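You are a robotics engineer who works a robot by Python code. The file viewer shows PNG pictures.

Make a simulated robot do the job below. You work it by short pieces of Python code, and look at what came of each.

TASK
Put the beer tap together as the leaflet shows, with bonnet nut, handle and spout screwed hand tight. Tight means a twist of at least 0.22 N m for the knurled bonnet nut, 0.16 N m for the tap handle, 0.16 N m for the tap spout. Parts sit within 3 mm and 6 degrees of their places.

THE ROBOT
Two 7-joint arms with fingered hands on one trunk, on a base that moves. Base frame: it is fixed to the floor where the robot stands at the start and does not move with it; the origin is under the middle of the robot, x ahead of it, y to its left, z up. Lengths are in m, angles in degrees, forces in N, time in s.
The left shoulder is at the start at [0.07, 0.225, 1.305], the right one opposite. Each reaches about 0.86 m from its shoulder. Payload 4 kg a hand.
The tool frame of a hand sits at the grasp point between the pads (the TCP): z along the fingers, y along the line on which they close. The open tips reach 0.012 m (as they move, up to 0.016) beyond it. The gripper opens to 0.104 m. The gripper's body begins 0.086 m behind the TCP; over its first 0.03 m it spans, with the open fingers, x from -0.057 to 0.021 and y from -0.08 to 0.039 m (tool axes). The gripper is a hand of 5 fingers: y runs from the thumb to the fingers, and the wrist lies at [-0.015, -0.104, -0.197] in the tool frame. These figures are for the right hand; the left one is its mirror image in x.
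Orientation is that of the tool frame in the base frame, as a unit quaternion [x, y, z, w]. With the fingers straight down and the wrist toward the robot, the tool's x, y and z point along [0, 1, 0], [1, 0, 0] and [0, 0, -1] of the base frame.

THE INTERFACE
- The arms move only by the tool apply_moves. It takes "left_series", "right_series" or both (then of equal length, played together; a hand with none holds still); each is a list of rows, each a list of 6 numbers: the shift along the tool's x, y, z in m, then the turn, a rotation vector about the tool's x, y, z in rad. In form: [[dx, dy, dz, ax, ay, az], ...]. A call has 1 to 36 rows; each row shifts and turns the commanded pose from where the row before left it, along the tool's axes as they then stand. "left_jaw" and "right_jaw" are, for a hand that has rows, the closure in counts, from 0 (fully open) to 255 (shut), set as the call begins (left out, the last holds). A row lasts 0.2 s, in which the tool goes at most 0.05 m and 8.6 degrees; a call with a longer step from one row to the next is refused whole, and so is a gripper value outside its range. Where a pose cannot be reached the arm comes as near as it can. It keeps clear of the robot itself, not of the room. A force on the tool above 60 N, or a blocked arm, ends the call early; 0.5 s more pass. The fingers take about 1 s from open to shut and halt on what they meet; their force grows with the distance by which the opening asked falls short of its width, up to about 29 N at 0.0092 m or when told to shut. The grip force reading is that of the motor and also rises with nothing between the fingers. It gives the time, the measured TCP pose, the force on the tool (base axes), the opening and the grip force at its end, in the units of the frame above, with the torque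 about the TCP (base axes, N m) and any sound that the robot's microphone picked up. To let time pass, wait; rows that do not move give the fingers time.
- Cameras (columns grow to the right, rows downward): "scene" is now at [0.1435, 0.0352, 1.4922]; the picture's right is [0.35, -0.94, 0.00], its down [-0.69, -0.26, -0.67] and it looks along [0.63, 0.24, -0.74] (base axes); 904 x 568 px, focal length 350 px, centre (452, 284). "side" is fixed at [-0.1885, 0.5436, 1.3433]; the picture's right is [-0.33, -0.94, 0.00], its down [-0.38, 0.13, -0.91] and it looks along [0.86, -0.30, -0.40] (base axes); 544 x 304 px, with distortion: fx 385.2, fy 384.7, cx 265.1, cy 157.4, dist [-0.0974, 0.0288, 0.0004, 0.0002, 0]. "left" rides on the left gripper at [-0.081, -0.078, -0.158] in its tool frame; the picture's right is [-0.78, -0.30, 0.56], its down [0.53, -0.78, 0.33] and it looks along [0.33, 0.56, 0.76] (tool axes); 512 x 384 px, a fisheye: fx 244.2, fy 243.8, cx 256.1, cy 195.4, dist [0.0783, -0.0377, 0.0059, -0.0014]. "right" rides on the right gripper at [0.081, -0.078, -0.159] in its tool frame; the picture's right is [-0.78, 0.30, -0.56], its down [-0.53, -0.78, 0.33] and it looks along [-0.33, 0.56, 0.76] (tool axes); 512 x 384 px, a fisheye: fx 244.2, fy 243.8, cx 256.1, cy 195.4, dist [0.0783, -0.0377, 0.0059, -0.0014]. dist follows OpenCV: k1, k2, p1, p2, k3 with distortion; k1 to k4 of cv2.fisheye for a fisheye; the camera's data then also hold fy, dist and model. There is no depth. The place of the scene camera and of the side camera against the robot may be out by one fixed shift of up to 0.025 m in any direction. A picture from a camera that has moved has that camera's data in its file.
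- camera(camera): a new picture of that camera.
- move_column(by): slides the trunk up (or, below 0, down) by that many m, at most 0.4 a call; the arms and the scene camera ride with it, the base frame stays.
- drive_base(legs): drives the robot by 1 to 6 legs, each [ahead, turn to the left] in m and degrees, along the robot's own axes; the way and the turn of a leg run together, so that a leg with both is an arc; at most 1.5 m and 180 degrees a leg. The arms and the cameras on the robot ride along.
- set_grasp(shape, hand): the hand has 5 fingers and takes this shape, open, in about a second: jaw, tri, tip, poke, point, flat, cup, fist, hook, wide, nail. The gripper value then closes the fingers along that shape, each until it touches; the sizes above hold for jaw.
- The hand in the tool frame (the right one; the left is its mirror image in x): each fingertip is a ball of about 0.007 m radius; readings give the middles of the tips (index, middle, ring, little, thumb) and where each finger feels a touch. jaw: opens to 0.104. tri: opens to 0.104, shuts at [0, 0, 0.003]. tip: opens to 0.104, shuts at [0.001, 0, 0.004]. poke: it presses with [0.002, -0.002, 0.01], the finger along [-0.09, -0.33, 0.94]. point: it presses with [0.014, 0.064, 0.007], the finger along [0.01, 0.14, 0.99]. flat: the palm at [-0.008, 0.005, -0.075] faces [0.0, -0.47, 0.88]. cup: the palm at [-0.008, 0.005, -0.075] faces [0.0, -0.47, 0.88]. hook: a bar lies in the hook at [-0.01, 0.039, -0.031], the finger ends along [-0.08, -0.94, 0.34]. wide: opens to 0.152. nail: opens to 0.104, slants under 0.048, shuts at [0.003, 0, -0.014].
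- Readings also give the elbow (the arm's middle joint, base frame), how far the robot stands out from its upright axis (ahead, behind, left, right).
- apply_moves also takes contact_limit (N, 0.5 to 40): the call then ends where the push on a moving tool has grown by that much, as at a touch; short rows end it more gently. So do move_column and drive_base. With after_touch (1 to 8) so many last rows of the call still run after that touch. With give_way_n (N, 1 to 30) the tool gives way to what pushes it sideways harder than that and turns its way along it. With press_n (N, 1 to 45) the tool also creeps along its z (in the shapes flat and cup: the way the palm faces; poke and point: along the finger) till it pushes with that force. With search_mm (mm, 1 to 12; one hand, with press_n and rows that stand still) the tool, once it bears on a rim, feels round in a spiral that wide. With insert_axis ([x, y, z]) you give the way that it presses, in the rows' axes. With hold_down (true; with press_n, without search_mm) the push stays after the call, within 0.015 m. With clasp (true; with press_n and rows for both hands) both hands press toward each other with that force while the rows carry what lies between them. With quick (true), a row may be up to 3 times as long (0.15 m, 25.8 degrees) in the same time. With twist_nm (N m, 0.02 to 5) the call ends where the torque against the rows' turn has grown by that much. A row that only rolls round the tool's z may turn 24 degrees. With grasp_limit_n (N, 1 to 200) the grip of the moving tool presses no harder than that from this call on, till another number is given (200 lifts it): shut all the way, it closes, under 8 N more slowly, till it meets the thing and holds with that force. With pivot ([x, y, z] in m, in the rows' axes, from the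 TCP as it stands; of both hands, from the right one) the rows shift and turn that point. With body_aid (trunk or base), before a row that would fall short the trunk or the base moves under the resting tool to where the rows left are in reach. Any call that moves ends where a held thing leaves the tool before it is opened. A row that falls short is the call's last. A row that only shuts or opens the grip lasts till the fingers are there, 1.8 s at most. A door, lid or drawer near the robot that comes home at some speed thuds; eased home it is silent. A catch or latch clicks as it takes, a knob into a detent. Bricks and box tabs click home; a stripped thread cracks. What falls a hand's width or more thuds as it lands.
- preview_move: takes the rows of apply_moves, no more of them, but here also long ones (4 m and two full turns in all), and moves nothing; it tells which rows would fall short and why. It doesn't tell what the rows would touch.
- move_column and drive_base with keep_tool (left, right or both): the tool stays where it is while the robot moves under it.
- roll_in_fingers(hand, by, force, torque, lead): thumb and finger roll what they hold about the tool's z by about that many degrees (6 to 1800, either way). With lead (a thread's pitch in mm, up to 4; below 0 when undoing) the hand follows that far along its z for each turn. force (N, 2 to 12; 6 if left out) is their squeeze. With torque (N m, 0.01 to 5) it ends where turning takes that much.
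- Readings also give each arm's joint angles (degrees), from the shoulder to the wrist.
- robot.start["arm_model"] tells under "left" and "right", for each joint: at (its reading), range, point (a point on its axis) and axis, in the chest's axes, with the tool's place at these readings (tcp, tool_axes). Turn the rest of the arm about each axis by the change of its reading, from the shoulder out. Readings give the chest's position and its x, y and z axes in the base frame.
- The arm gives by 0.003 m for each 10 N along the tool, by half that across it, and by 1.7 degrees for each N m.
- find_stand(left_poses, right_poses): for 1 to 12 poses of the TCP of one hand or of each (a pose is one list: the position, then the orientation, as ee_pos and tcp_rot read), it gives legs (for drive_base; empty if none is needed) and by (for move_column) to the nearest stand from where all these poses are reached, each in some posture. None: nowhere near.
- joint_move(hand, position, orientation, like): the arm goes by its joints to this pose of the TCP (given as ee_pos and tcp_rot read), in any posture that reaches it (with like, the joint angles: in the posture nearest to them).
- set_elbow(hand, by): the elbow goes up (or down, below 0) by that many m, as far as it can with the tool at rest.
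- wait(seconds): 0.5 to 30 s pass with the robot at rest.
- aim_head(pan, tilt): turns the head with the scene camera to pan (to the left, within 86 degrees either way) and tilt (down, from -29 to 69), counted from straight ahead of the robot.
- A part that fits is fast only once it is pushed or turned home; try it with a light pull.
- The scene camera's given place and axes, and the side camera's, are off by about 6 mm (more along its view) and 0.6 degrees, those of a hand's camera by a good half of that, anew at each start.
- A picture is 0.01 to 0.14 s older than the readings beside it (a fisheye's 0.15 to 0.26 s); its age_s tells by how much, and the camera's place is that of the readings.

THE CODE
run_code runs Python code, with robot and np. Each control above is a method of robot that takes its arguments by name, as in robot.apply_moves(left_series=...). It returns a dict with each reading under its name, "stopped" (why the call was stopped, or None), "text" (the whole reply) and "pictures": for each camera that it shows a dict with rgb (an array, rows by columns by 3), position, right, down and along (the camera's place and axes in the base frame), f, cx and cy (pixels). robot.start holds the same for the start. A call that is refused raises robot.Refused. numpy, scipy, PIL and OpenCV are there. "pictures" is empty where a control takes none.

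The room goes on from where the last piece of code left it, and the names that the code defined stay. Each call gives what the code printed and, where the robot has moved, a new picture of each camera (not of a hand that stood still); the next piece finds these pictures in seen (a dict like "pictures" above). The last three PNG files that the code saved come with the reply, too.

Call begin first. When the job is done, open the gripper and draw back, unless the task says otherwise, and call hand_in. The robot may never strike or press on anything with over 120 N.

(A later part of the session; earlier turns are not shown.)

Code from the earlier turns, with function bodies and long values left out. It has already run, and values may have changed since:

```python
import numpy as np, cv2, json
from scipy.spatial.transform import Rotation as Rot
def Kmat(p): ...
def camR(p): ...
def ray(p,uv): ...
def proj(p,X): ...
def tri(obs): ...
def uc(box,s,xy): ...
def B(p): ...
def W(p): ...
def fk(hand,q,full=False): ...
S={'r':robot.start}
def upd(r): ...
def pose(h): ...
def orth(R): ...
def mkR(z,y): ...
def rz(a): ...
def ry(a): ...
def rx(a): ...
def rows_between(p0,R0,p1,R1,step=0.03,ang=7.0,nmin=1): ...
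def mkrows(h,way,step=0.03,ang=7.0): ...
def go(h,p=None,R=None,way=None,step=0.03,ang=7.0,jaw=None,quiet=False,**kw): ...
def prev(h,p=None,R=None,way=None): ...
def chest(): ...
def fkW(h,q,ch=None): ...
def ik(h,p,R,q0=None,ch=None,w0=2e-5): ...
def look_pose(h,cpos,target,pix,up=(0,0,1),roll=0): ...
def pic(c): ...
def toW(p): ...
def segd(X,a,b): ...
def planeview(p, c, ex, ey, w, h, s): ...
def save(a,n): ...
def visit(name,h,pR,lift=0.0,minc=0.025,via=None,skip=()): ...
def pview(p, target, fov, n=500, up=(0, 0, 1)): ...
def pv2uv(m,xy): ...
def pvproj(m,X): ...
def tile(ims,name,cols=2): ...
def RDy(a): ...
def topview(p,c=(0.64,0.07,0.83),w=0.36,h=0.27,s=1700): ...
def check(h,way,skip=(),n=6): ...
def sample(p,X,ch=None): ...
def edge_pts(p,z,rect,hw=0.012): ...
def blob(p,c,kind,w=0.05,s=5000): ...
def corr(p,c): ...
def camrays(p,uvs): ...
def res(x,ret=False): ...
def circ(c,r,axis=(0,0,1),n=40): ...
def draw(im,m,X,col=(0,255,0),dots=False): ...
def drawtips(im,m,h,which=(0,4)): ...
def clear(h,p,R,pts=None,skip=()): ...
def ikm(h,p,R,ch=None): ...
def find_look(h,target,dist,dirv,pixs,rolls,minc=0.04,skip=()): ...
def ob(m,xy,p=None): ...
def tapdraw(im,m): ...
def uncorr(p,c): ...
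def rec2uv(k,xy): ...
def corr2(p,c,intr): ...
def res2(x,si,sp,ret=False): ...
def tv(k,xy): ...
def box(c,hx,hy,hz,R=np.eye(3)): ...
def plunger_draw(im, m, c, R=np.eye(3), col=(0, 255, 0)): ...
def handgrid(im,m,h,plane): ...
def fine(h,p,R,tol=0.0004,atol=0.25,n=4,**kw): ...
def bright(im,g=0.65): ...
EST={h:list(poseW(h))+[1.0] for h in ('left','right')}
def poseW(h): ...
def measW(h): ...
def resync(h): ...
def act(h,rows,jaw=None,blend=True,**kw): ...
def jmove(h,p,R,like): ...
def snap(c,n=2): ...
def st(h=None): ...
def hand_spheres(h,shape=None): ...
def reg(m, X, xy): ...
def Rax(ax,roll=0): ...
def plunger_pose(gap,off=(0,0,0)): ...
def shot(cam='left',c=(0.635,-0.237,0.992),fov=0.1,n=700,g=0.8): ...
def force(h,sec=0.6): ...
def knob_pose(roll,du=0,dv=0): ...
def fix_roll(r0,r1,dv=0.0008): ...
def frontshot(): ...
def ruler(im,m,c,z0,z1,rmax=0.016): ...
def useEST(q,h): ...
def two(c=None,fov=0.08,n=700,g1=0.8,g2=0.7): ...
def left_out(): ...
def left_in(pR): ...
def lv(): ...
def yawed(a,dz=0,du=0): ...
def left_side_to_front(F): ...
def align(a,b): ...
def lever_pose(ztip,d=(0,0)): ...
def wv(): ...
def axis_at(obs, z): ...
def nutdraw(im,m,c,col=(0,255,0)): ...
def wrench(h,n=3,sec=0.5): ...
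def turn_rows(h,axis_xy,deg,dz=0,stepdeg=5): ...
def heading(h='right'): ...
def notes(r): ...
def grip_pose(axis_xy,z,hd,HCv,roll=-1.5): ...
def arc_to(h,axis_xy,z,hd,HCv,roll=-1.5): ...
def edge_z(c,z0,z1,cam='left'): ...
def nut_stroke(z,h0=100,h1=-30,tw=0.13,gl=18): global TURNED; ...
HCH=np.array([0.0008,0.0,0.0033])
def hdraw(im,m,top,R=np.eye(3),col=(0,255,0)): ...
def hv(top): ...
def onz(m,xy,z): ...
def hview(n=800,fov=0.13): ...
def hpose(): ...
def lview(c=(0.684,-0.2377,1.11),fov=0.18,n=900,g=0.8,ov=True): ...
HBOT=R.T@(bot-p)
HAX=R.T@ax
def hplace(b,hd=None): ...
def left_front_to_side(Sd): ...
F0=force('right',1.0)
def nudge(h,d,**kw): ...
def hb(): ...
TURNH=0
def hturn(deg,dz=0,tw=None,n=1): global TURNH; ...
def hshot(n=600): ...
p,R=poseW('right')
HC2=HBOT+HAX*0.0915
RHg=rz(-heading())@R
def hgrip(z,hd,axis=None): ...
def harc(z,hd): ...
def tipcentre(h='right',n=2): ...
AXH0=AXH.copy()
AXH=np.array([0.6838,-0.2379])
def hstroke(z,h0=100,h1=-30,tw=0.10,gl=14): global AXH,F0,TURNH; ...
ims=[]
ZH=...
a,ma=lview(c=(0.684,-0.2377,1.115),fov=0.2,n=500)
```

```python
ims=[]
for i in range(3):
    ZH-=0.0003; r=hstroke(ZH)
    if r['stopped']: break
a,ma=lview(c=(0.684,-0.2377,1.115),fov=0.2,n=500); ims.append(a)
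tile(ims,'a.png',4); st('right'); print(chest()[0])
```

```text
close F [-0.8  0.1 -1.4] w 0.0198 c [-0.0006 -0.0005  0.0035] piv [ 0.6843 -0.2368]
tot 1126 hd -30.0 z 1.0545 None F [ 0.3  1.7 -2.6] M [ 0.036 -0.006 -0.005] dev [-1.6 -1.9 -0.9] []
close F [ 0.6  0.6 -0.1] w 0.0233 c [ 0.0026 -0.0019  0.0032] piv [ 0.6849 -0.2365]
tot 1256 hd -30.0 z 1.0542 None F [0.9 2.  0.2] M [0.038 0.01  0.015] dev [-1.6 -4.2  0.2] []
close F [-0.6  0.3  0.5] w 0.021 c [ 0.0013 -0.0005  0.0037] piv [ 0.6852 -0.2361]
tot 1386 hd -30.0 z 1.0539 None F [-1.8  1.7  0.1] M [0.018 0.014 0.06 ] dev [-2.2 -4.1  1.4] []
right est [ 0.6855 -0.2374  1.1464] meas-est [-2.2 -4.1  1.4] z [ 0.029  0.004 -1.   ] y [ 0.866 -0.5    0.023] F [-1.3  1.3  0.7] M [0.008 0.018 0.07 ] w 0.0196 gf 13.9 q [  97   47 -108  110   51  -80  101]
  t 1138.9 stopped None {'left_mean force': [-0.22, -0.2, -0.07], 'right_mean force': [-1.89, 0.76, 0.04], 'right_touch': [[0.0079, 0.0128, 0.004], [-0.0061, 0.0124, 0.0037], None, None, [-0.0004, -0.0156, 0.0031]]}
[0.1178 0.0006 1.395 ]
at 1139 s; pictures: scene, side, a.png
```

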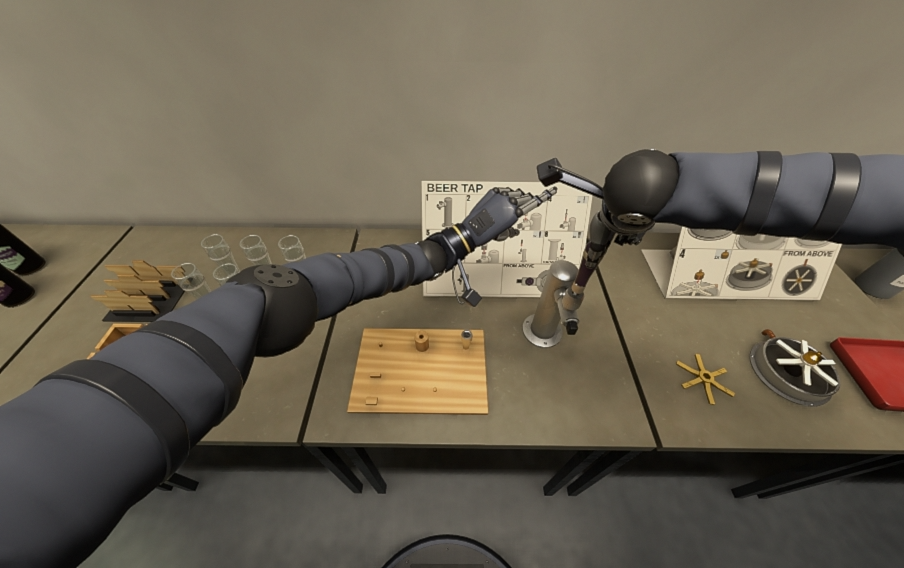

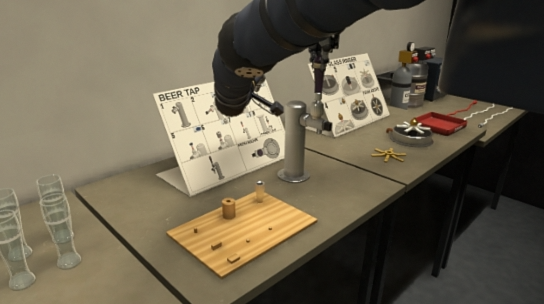

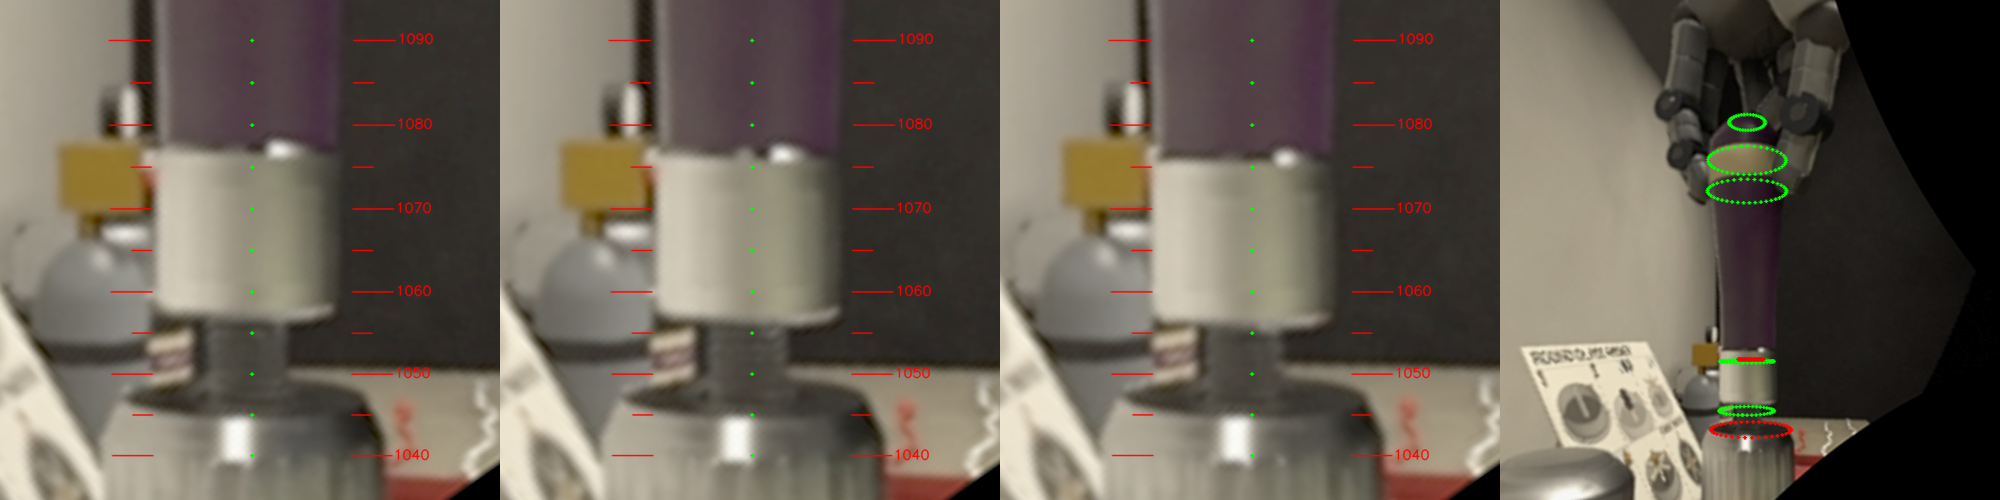

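```python
EST['right'][0]=EST['right'][0]+np.array([-0.0018,-0.003,0.0005]); EST['right'][1]=Rot.from_rotvec(0.6*Rot.from_matrix(measW('right')[1]@EST['right'][1].T).as_rotvec()).as_matrix()@EST['right'][1]
AXH=np.array([0.6838,-0.2379])
act('right',[[0]*6],jaw=138,blend=False)
go('right',way=harc(ZH,80),ang=7,quiet=False,blend=True); F0,M0=wrench('right',4); print(F0,M0)
act('right',[[0]*6],jaw=255,grasp_limit_n=20,blend=False); F,M=wrench('right',3); print(F-F0,M, tipcentre(n=2))
for i in range(6):
    r,F,M=hturn(-8,dz=-0.00003,n=3)
    if M[2]>0.12: break
a,ma=lview(c=(0.684,-0.2377,1.115),fov=0.2,n=700)
tile([hshot(700),a],'a.png',2)
```

```text
right est [ 0.6851 -0.2387  1.148 ] meas-est [ 0.1 -1.1  0.8] z [-0.015  0.025 -1.   ] y [0.176 0.984 0.022] F [-0.4 -0.1 -1. ] M [ 0.036  0.005 -0.01 ] w 0.048 gf 0.1 q [ 88  52 -96  80 124 -62 -63]
  t 1144.0 stopped None {"right joints allow a turn about the tool's z of": [210.0, -120.0]}
[0.2676 0.0297 0.0225] [-0.0066 -0.0024 -0.0025]
[-0.6943  0.412   0.0008] [ 0.0185 -0.0234 -0.0133] (array([0.0018, 0.0002, 0.0033]), np.float64(0.01900927789721084))
tot 1394 hd 71.9 z 1.0554 None F [-0.7  0.2  0.4] M [0.01  0.021 0.007] dev [ 0.5 -1.2  0.5] []
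tot 1402 hd 63.9 z 1.0554 None F [0.1 0.1 0.1] M [ 0.026 -0.008  0.01 ] dev [ 0.  -1.   0.6] []
tot 1410 hd 55.9 z 1.0554 None F [ 0.7  0.6 -0.1] M [ 0.037 -0.032  0.01 ] dev [-1.2 -1.1 -0.1] []
tot 1418 hd 47.9 z 1.0553 None F [ 0.4  1.4 -1.1] M [ 0.033 -0.048  0.04 ] dev [-1.1 -1.4  0.1] []
tot 1426 hd 39.9 z 1.0553 None F [-0.1  0.8 -1.8] M [ 0.022 -0.025  0.063] dev [-0.5 -1.4  0. ] []
tot 1434 hd 31.9 z 1.0553 None F [ 0.5  0.3 -0.1] M [-0.021  0.01   0.13 ] dev [-0.8 -1.3 -0.2] []
at 1164 s; pictures: scene, right, side, a.png
```

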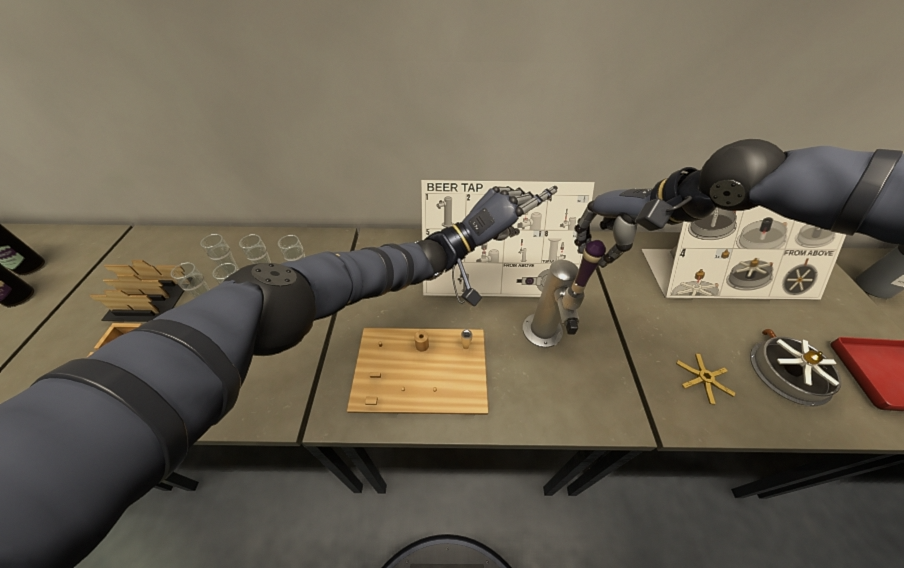

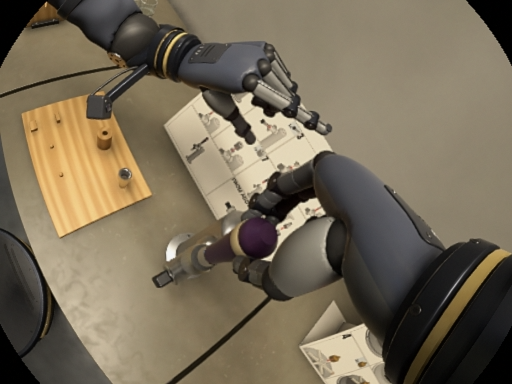

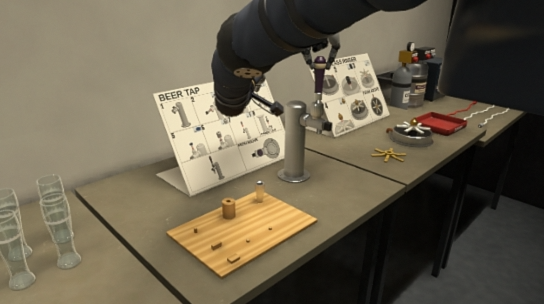

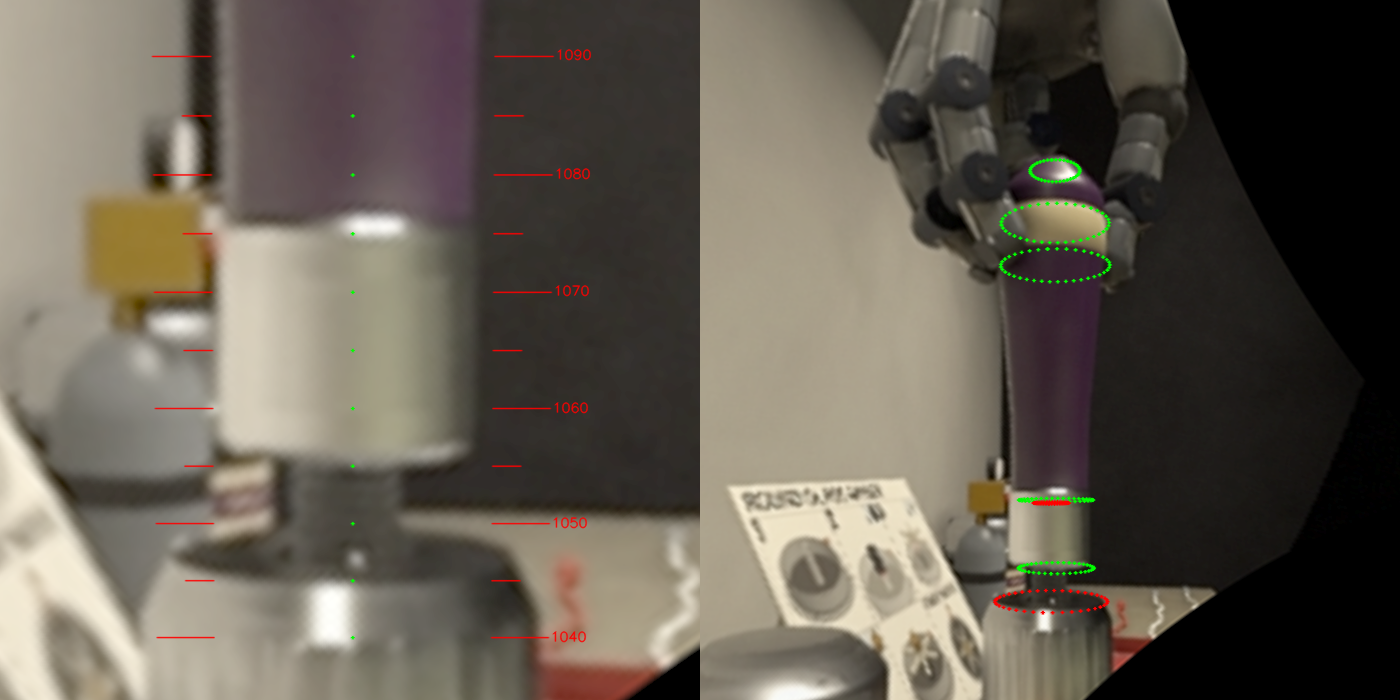

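```python
for i in range(10):
    r,F,M=hturn(-3,n=5)
    if M[2]>0.205: break
F,M=wrench('right',8); print('held',F-F0,M)
```

```text
tot 1437 hd 28.9 z 1.0553 None F [ 0.4  1.8 -0.1] M [-0.007 -0.023  0.1  ] dev [-0.7 -0.7  0.2] []
tot 1440 hd 25.9 z 1.0553 None F [0.1 1.4 0. ] M [ 0.008 -0.015  0.112] dev [-0.8  0.6  1.4] []
tot 1443 hd 22.9 z 1.0553 None F [ 0.2  1.7 -0.6] M [ 0.002 -0.019  0.168] dev [-1.4 -1.9  1.6] []
tot 1446 hd 19.9 z 1.0553 None F [ 0.8  0.4 -0.1] M [-0.015  0.005  0.1  ] dev [-1.3 -2.2  1.7] []
tot 1449 hd 16.9 z 1.0553 None F [ 1.1 -0.7  0.1] M [-0.01   0.002  0.084] dev [-0.  -2.4  1.6] []
tot 1452 hd 13.9 z 1.0553 None F [ 0.8 -2.3 -0. ] M [-0.01   0.007  0.078] dev [ 1.1 -1.5  1.3] []
tot 1455 hd 10.9 z 1.0553 None F [ 0.7 -2.  -0.1] M [-0.009 -0.024  0.108] dev [ 0.8 -1.9  1.2] []
tot 1458 hd 7.9 z 1.0553 None F [ 0.9 -2.5 -0.2] M [-0.007 -0.034  0.1  ] dev [-1.5 -2.1  1.4] []
tot 1461 hd 4.9 z 1.0553 None F [ 0.2 -4.  -0.2] M [ 0.004 -0.03   0.12 ] dev [-0.4 -3.4  0.1] []
tot 1464 hd 1.9 z 1.0553 None F [-0.4 -4.8  0. ] M [-0.011 -0.01   0.11 ] dev [-0.4 -3.8  0.2] []
held [ 0.0494 -5.2654 -0.155 ] [-0.0129  0.0019  0.0925]
at 1212 s; pictures: scene, right, side
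```

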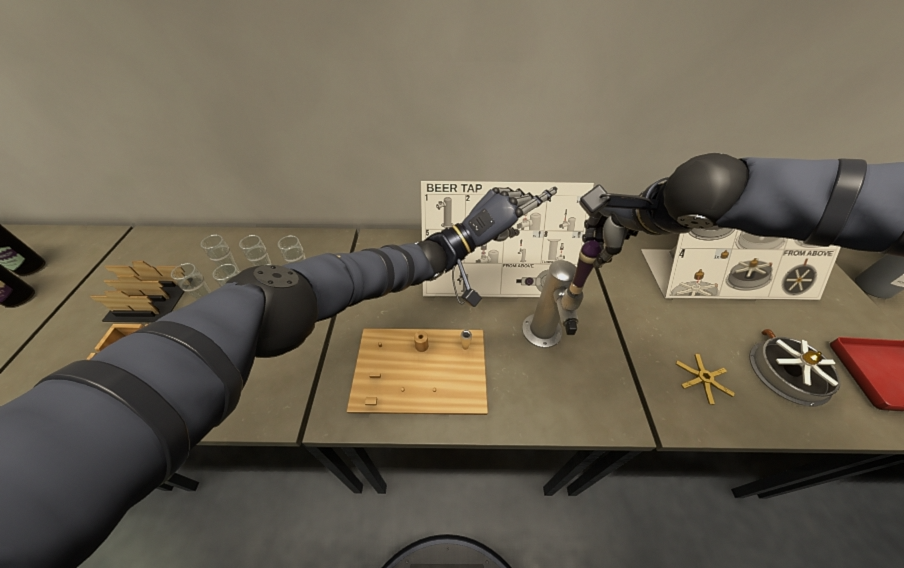

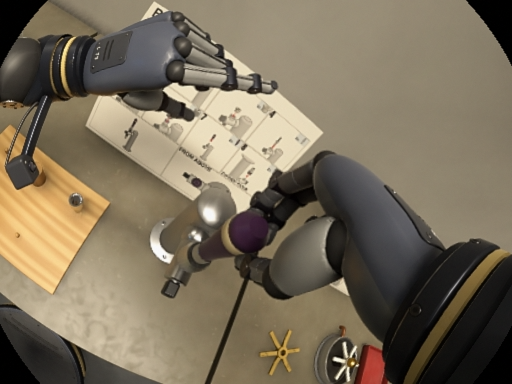

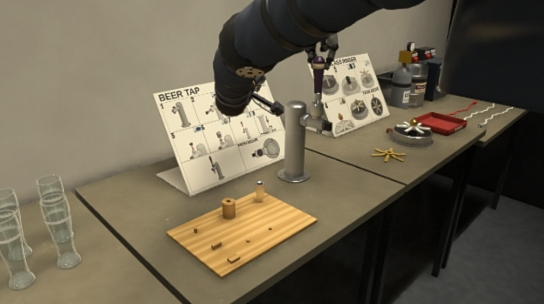

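```python
st('right'); print(S['r']['right_fingertips'])
a,ma=lview(c=(0.684,-0.2377,1.115),fov=0.2,n=800,ov=False)
sn=snap('right',3); b,mb=pview(sn,(0.684,-0.2377,1.13),0.13,800); b=bright(b,0.7); b2=b.copy(); hdraw(b2,mb,np.array([0.6838,-0.2377,1.1705])); drawtips(b2,mb,'right',(0,1,4))
tile([a,b2],'a.png',2)
```

```text
right est [ 0.6833 -0.2393  1.1478] meas-est [ 0.6 -3.3 -0.2] z [ 0.021  0.02  -1.   ] y [0.999 0.033 0.022] F [ 0.5 -4.6 -0.9] M [-0.027  0.013  0.12 ] w 0.0186 gf 20.2 q [ 102   56 -114  112   55  -54   68]
  t 1211.7 stopped None {'left_mean force': [0.27, -0.17, 0.25], 'right_mean force': [2.29, -4.35, -0.19], 'right_touch': [[0.0072, 0.0153, 0.0038], [-0.0035, 0.0063, 0.0003], None, None, [0.0037, -0.0137, 0.0027]]}
[[0.0082, 0.0187, 0.0039], [-0.0089, 0.0079, -0.0002], [-0.0252, -0.0038, -0.0657], [-0.0377, -0.0048, -0.0713], [-0.0001, -0.0173, 0.0021]]
at 1212 s; pictures: a.png
```

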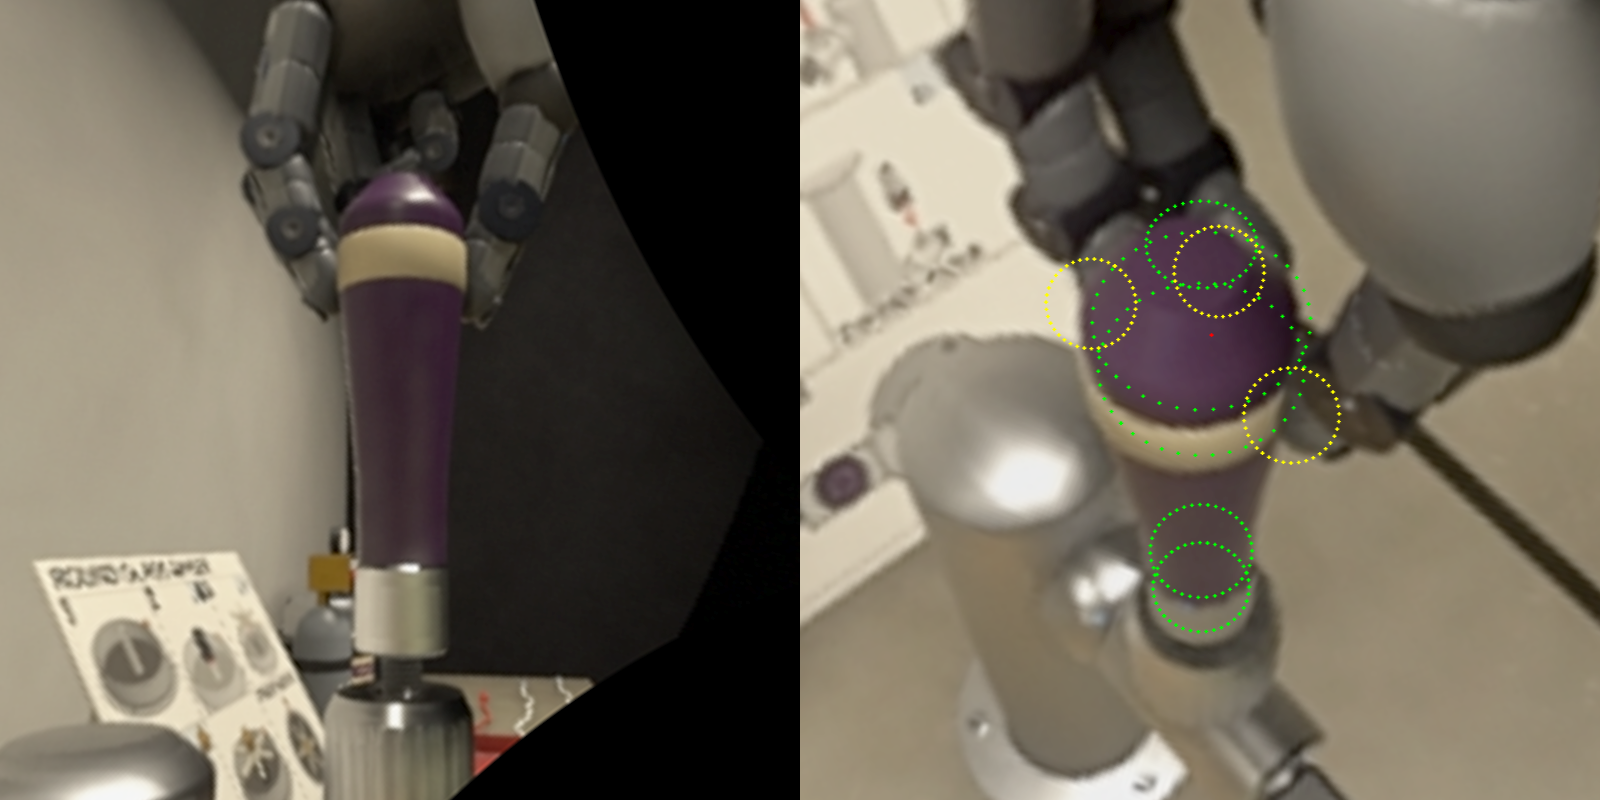

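```python
nudge('right',[0,-0.002,0]); hturn(4,n=1)
act('right',[[0]*6],jaw=138,blend=False); resync('right'); AXH=np.array([0.6838,-0.2379])
go('right',way=harc(ZH+0.0005,80),ang=7,quiet=False); F0,M0=wrench('right',4); print(F0,M0)
def rview(top=np.array([0.6838,-0.2377,1.1705]),n=800):
    sn=useEST(snap('right',3),'right'); b,mb=pview(sn,top-[0,0,0.03],0.11,n); b=bright(b,0.7); hdraw(b,mb,top); drawtips(b,mb,'right',(0,1,4)); return b,mb
b,mb=rview()
a,ma=lview(c=(0.684,-0.2377,1.115),fov=0.2,n=800,ov=False); hdraw(a,ma,np.array([0.6838,-0.2377,1.1705]))
tile([a,b],'a.png',2)
```

```text
tot 1460 hd 5.9 z 1.0553 None F [ 0.1 -3.9 -0. ] M [-0.04   0.008 -0.02 ] dev [-0.4 -3.3 -0.1] []
right est [ 0.684  -0.235   1.1474] meas-est [-0.6  1.4 -0. ] z [-0.013  0.028 -1.   ] y [0.167 0.986 0.025] F [-0.3 -0.5  1.2] M [-0.022 -0.001  0.01 ] w 0.0488 gf 0.0 q [  90   52 -100   81  127  -60  -64]
  t 1221.5 stopped None {"right joints allow a turn about the tool's z of": [210.0, -120.0]}
[ 0.0794  0.0816 -0.0125] [ 0.0048 -0.0133 -0.0025]
at 1224 s; pictures: scene, right, side, a.png
```

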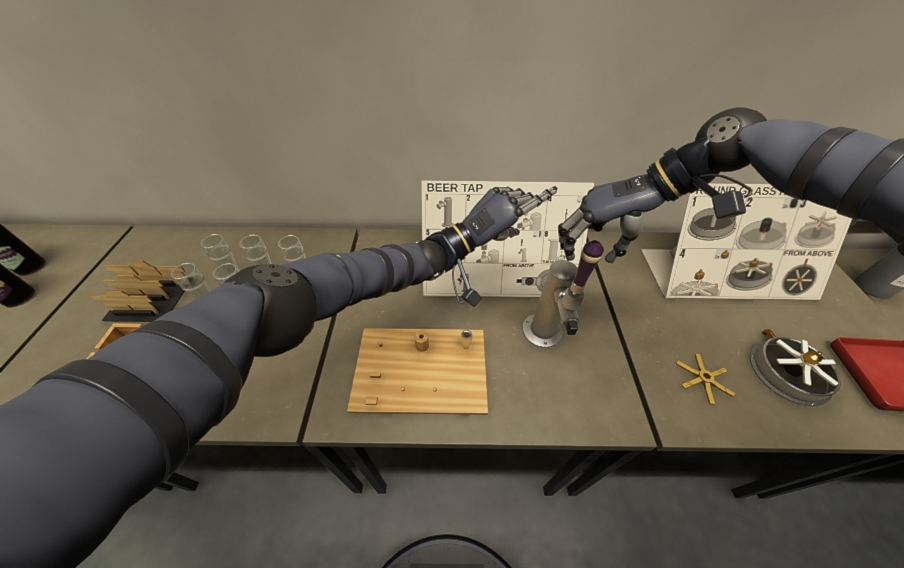

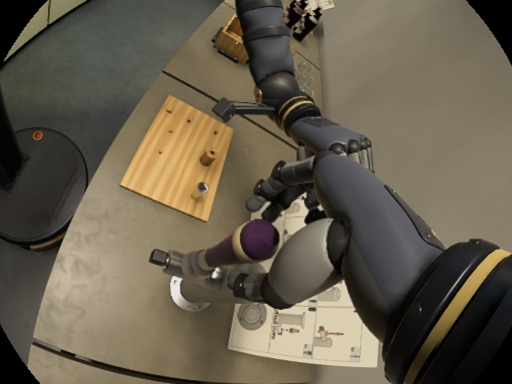

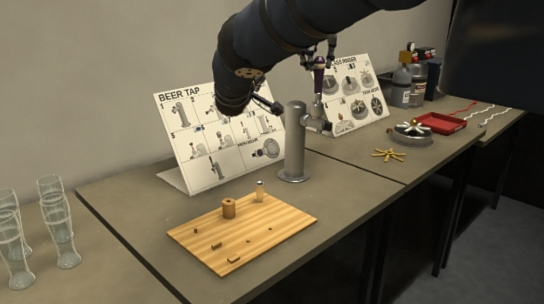

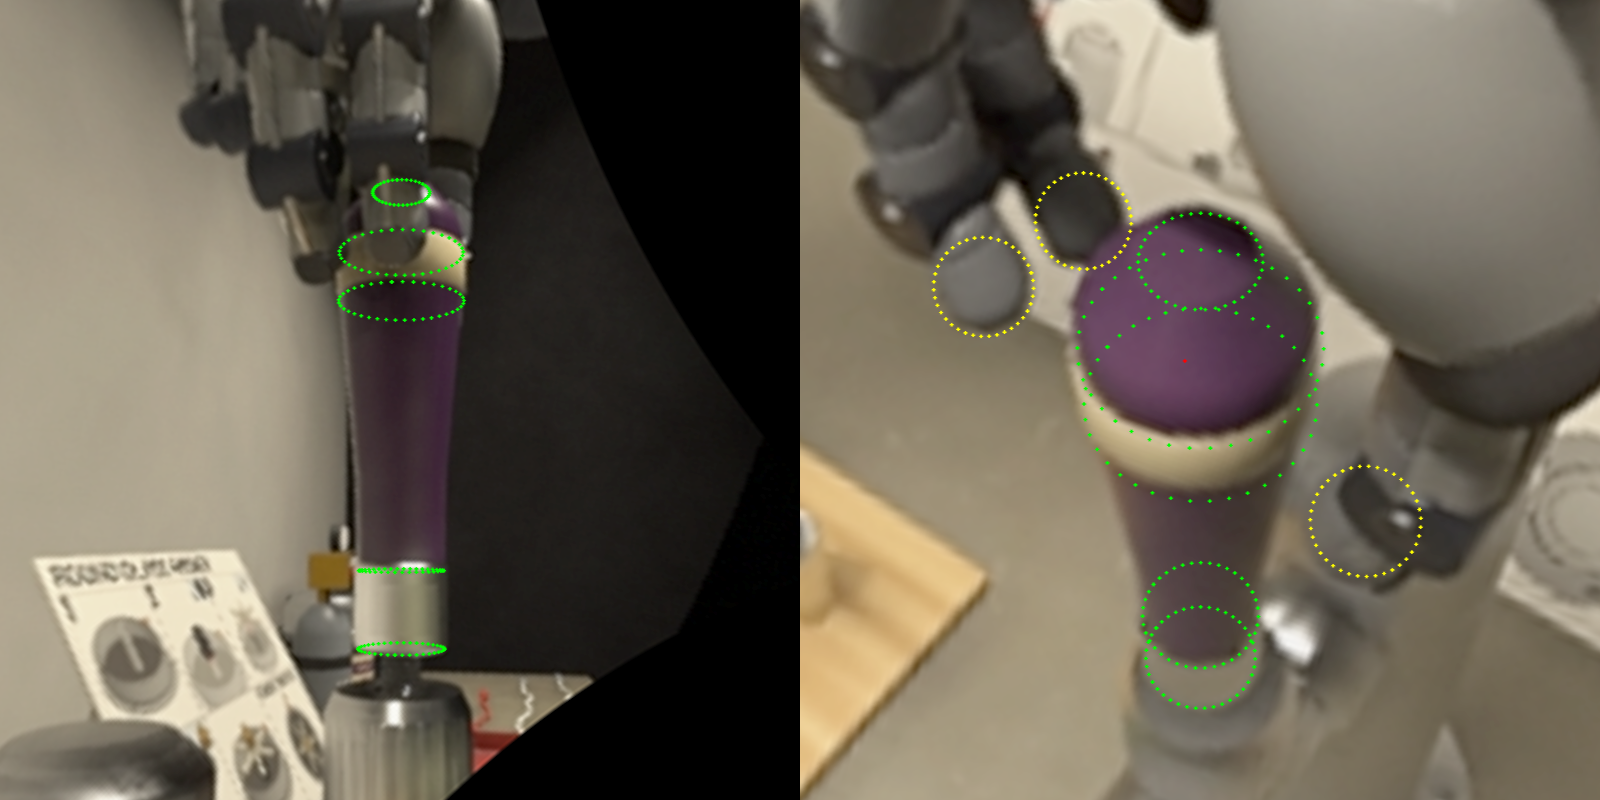

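```python
act('right',[[0]*6],jaw=255,grasp_limit_n=12,blend=False); F,M=wrench('right',2); print((F-F0).round(1),M.round(3), tipcentre(n=1))
act('right',[[0]*6]*2,jaw=255,grasp_limit_n=200,blend=False); F,M=wrench('right',2); print((F-F0).round(1),M.round(3), tipcentre(n=1),S['r']['right_grip_force'],S['r']['right_touch'])
c,_=tipcentre(n=3); p,R=poseW('right'); AXH=(p+R@c)[:2]; print(AXH,c)
for i in range(8):
    r,F,M=hturn(-4,n=2); T=np.array(S['r']['right_fingertips'])[[0,1,4]]; print('    tips',T[:,:2].round(4).tolist(),S['r']['right_grip_force'])
    if M[2]>0.21 or np.linalg.norm(F[:2])>4.5: break
F,M=wrench('right',6); print('held',F-F0,M)
```

```text
[-0.4 -0.   0.4] [-0.003  0.029 -0.01 ] (array([-0.002 , -0.0032,  0.003 ]), np.float64(0.020519723642415378))
[-0.7 -0.4 -0.1] [ 0.013  0.005 -0.025] (array([-0.0002, -0.002 ,  0.0035]), np.float64(0.019904112151535584)) 20.3 [[0.0067, 0.0103, 0.0038], [-0.0076, 0.0108, 0.003], None, None, [-0.001, -0.0172, 0.0031]]
[ 0.6845 -0.2372] [-0.0009 -0.0022  0.0035]
tot 1464 hd 76.4 z 1.0548 None F [-0.9 -0.6  0.4] M [-0.013  0.056  0.07 ] dev [-1.6 -0.4 -0.8] []
    tips [[0.0074, 0.0143], [-0.0066, 0.0152], [-0.0014, -0.0207]] 29.5
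tot 1468 hd 72.4 z 1.0548 None F [ 0.1 -1.9  1. ] M [-0.032  0.015  0.175] dev [-1.9  1.7 -0.3] []
    tips [[0.009, 0.0135], [-0.0137, 0.0135], [-0.0012, -0.0214]] 29.1
tot 1472 hd 68.4 z 1.0548 None F [-0.2 -2.3  0.6] M [-0.009  0.015  0.14 ] dev [-1.   0.3 -0.7] []
    tips [[0.008, 0.0155], [-0.011, 0.0146], [0.0003, -0.0206]] 29.3
tot 1476 hd 64.4 z 1.0548 None F [ 0.4 -1.8 -0.1] M [-0.045  0.021  0.105] dev [-0.8  2.1 -0.8] []
    tips [[0.0062, 0.015], [-0.0103, 0.0137], [-0.0005, -0.0204]] 28.8
tot 1480 hd 60.4 z 1.0548 None F [ 1.  -0.8 -0.2] M [ 0.036 -0.017  0.14 ] dev [-1.   1.7 -1.1] []
    tips [[0.0078, 0.0153], [-0.0092, 0.0133], [-0.0012, -0.0225]] 28.8
tot 1484 hd 56.4 z 1.0548 None F [ 1.  -2.6  0.2] M [ 0.014 -0.018  0.08 ] dev [-1.  -0.3 -0.6] []
    tips [[0.009, 0.0152], [-0.0104, 0.0129], [-0.0015, -0.0203]] 28.9
tot 1488 hd 52.4 z 1.0548 None F [ 2.3 -3.4 -0.1] M [ 0.024 -0.055  0.135] dev [ 0.3  1.  -2.8] []
    tips [[0.0076, 0.016], [-0.0078, 0.0125], [0.0001, -0.0204]] 28.8
tot 1492 hd 48.4 z 1.0548 None F [ 2.5 -4.5 -0.2] M [ 0.006 -0.047  0.11 ] dev [ 0.9 -0.5 -2.5] []
    tips [[0.0094, 0.0152], [-0.0084, 0.0121], [-0.0009, -0.0203]] 29.0
held [ 3.6982 -6.012   0.1025] [-0.0077 -0.0442  0.1133]
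at 1252 s; pictures: scene, right, side
```

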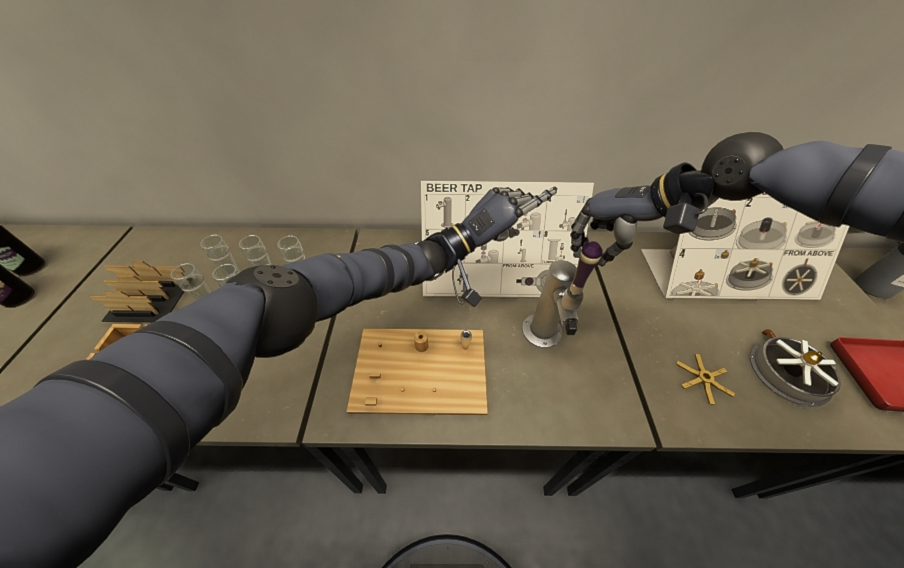

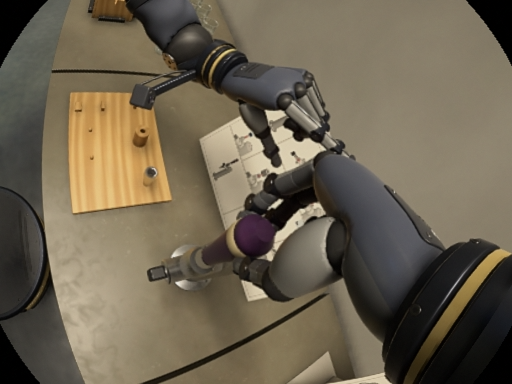

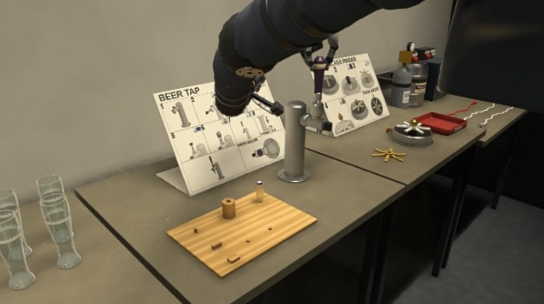

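```python
print(S['r']['right_fingertips'],S['r']['right_touch'])
act('right',[[0]*6],jaw=138,blend=False); resync('right'); st('right')
print(list(robot.start.keys())); print(S['r']['text'])
b,mb=rview()
a,ma=lview(c=(0.684,-0.2377,1.105),fov=0.2,n=800,ov=False); hdraw(a,ma,np.array([0.6838,-0.2377,1.1705]))
tile([a,b],'a.png',2)
```

```text
[[0.0094, 0.0155, 0.0047], [-0.0108, 0.0093, 0.0033], [-0.0251, -0.0035, -0.0663], [-0.0373, -0.0054, -0.0703], [0.0, -0.0198, 0.0028]] [[0.0082, 0.012, 0.0037], [-0.006, 0.0063, 0.004], None, None, [0.0005, -0.0154, 0.0034]]
right est [ 0.6882 -0.2358  1.1458] meas-est [0. 0. 0.] z [ 0.001  0.035 -0.999] y [0.66  0.751 0.027] F [-0.   0.2 -0.4] M [ 0.013  0.027 -0.01 ] w 0.0487 gf 0.0 q [  97   58 -110   96  106  -39  -19]
  t 1254.8 stopped None {'left_mean force': [-0.22, -0.17, 0.1], 'right_mean force': [1.08, -0.82, -0.24], "right joints allow a turn about the tool's z of": [180.0, -150.0]}
['stopped', 'text', 'clock', 'left_ee_pos', 'left_tcp_rot', 'left_contact_force', 'left_moment', 'left_grip_width', 'left_grip_force', 'left_shape', 'left_fingertips', 'left_joint angles', 'left_elbow', 'right_ee_pos', 'right_tcp_rot', 'right_contact_force', 'right_moment', 'right_grip_width', 'right_grip_force', 'right_shape', 'right_fingertips', 'right_joint angles', 'right_elbow', 'trunk travel left (down, up)', 'robot x, y, heading', 'stands out', 'chest position', 'chest axes', 'head pan, tilt', 'pictures', 'arm_model']
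clock: 1254.8
left_ee_pos: [0.7994, 0.1967, 1.1326]
left_tcp_rot: [0.742, 0.304, 0.395, 0.448]
left_contact_force: [-0.3, -0.1, -0.3]
left_mean force: [-0.22, -0.17, 0.1]
left_moment: [0.0, -0.03, 0.01]
left_grip_width: 0.1041
left_grip_force: 0.0
left_shape: tip
left_fingertips: [[0.0001, 0.0577, 0.0015], [0.009, -0.0042, -0.0471], [0.0245, -0.0074, -0.0555], [0.037, -0.0072, -0.062], [0.0, -0.0603, 0.0021]]
left_joint angles: [66.1, -3.8, -112.4, 29.6, 64.6, 55.3, 8.4]
left_elbow: [0.3626, 0.3739, 1.2565]
right_ee_pos: [0.7234, 0.0772, 1.1458]
right_tcp_rot: [0.142, 0.99, 0.015, -0.009]
right_contact_force: [-0.1, 0.2, -0.4]
right_mean force: [1.08, -0.82, -0.24]
right_moment: [0.0, 0.03, -0.01]
right_grip_width: 0.0487
right_grip_force: 0.0
right_shape: tri
right_fingertips: [[0.0097, 0.0308, 0.0047], [-0.0094, 0.0314, 0.004], [-0.0248, -0.0067, -0.0571], [-0.0381, -0.008, -0.0638], [0.0, -0.0331, 0.0024]]
right_joint angles: [97.4, 57.9, -109.9, 96.1, 105.6, -39.0, -18.7]
right_elbow: [0.5506, -0.2912, 1.414]
right joints allow a turn about the tool's z of: [180.0, -150.0]
trunk travel left (down, up): [-0.891, 0.049]
robot x, y, heading: [0.1071, 0.0502, 24.9]
stands out: [0.711, 0.27, 0.308, 0.569]
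chest position: [0.1074, 0.05, 1.3958]
chest axes: [[0.9077, 0.4197, -0.0001], [-0.4197, 0.9077, 0.0001], [0.0001, -0.0001, 1.0]]
head pan, tilt: [0.1, 50.1]
at 1255 s; pictures: scene, right, side, a.png
```

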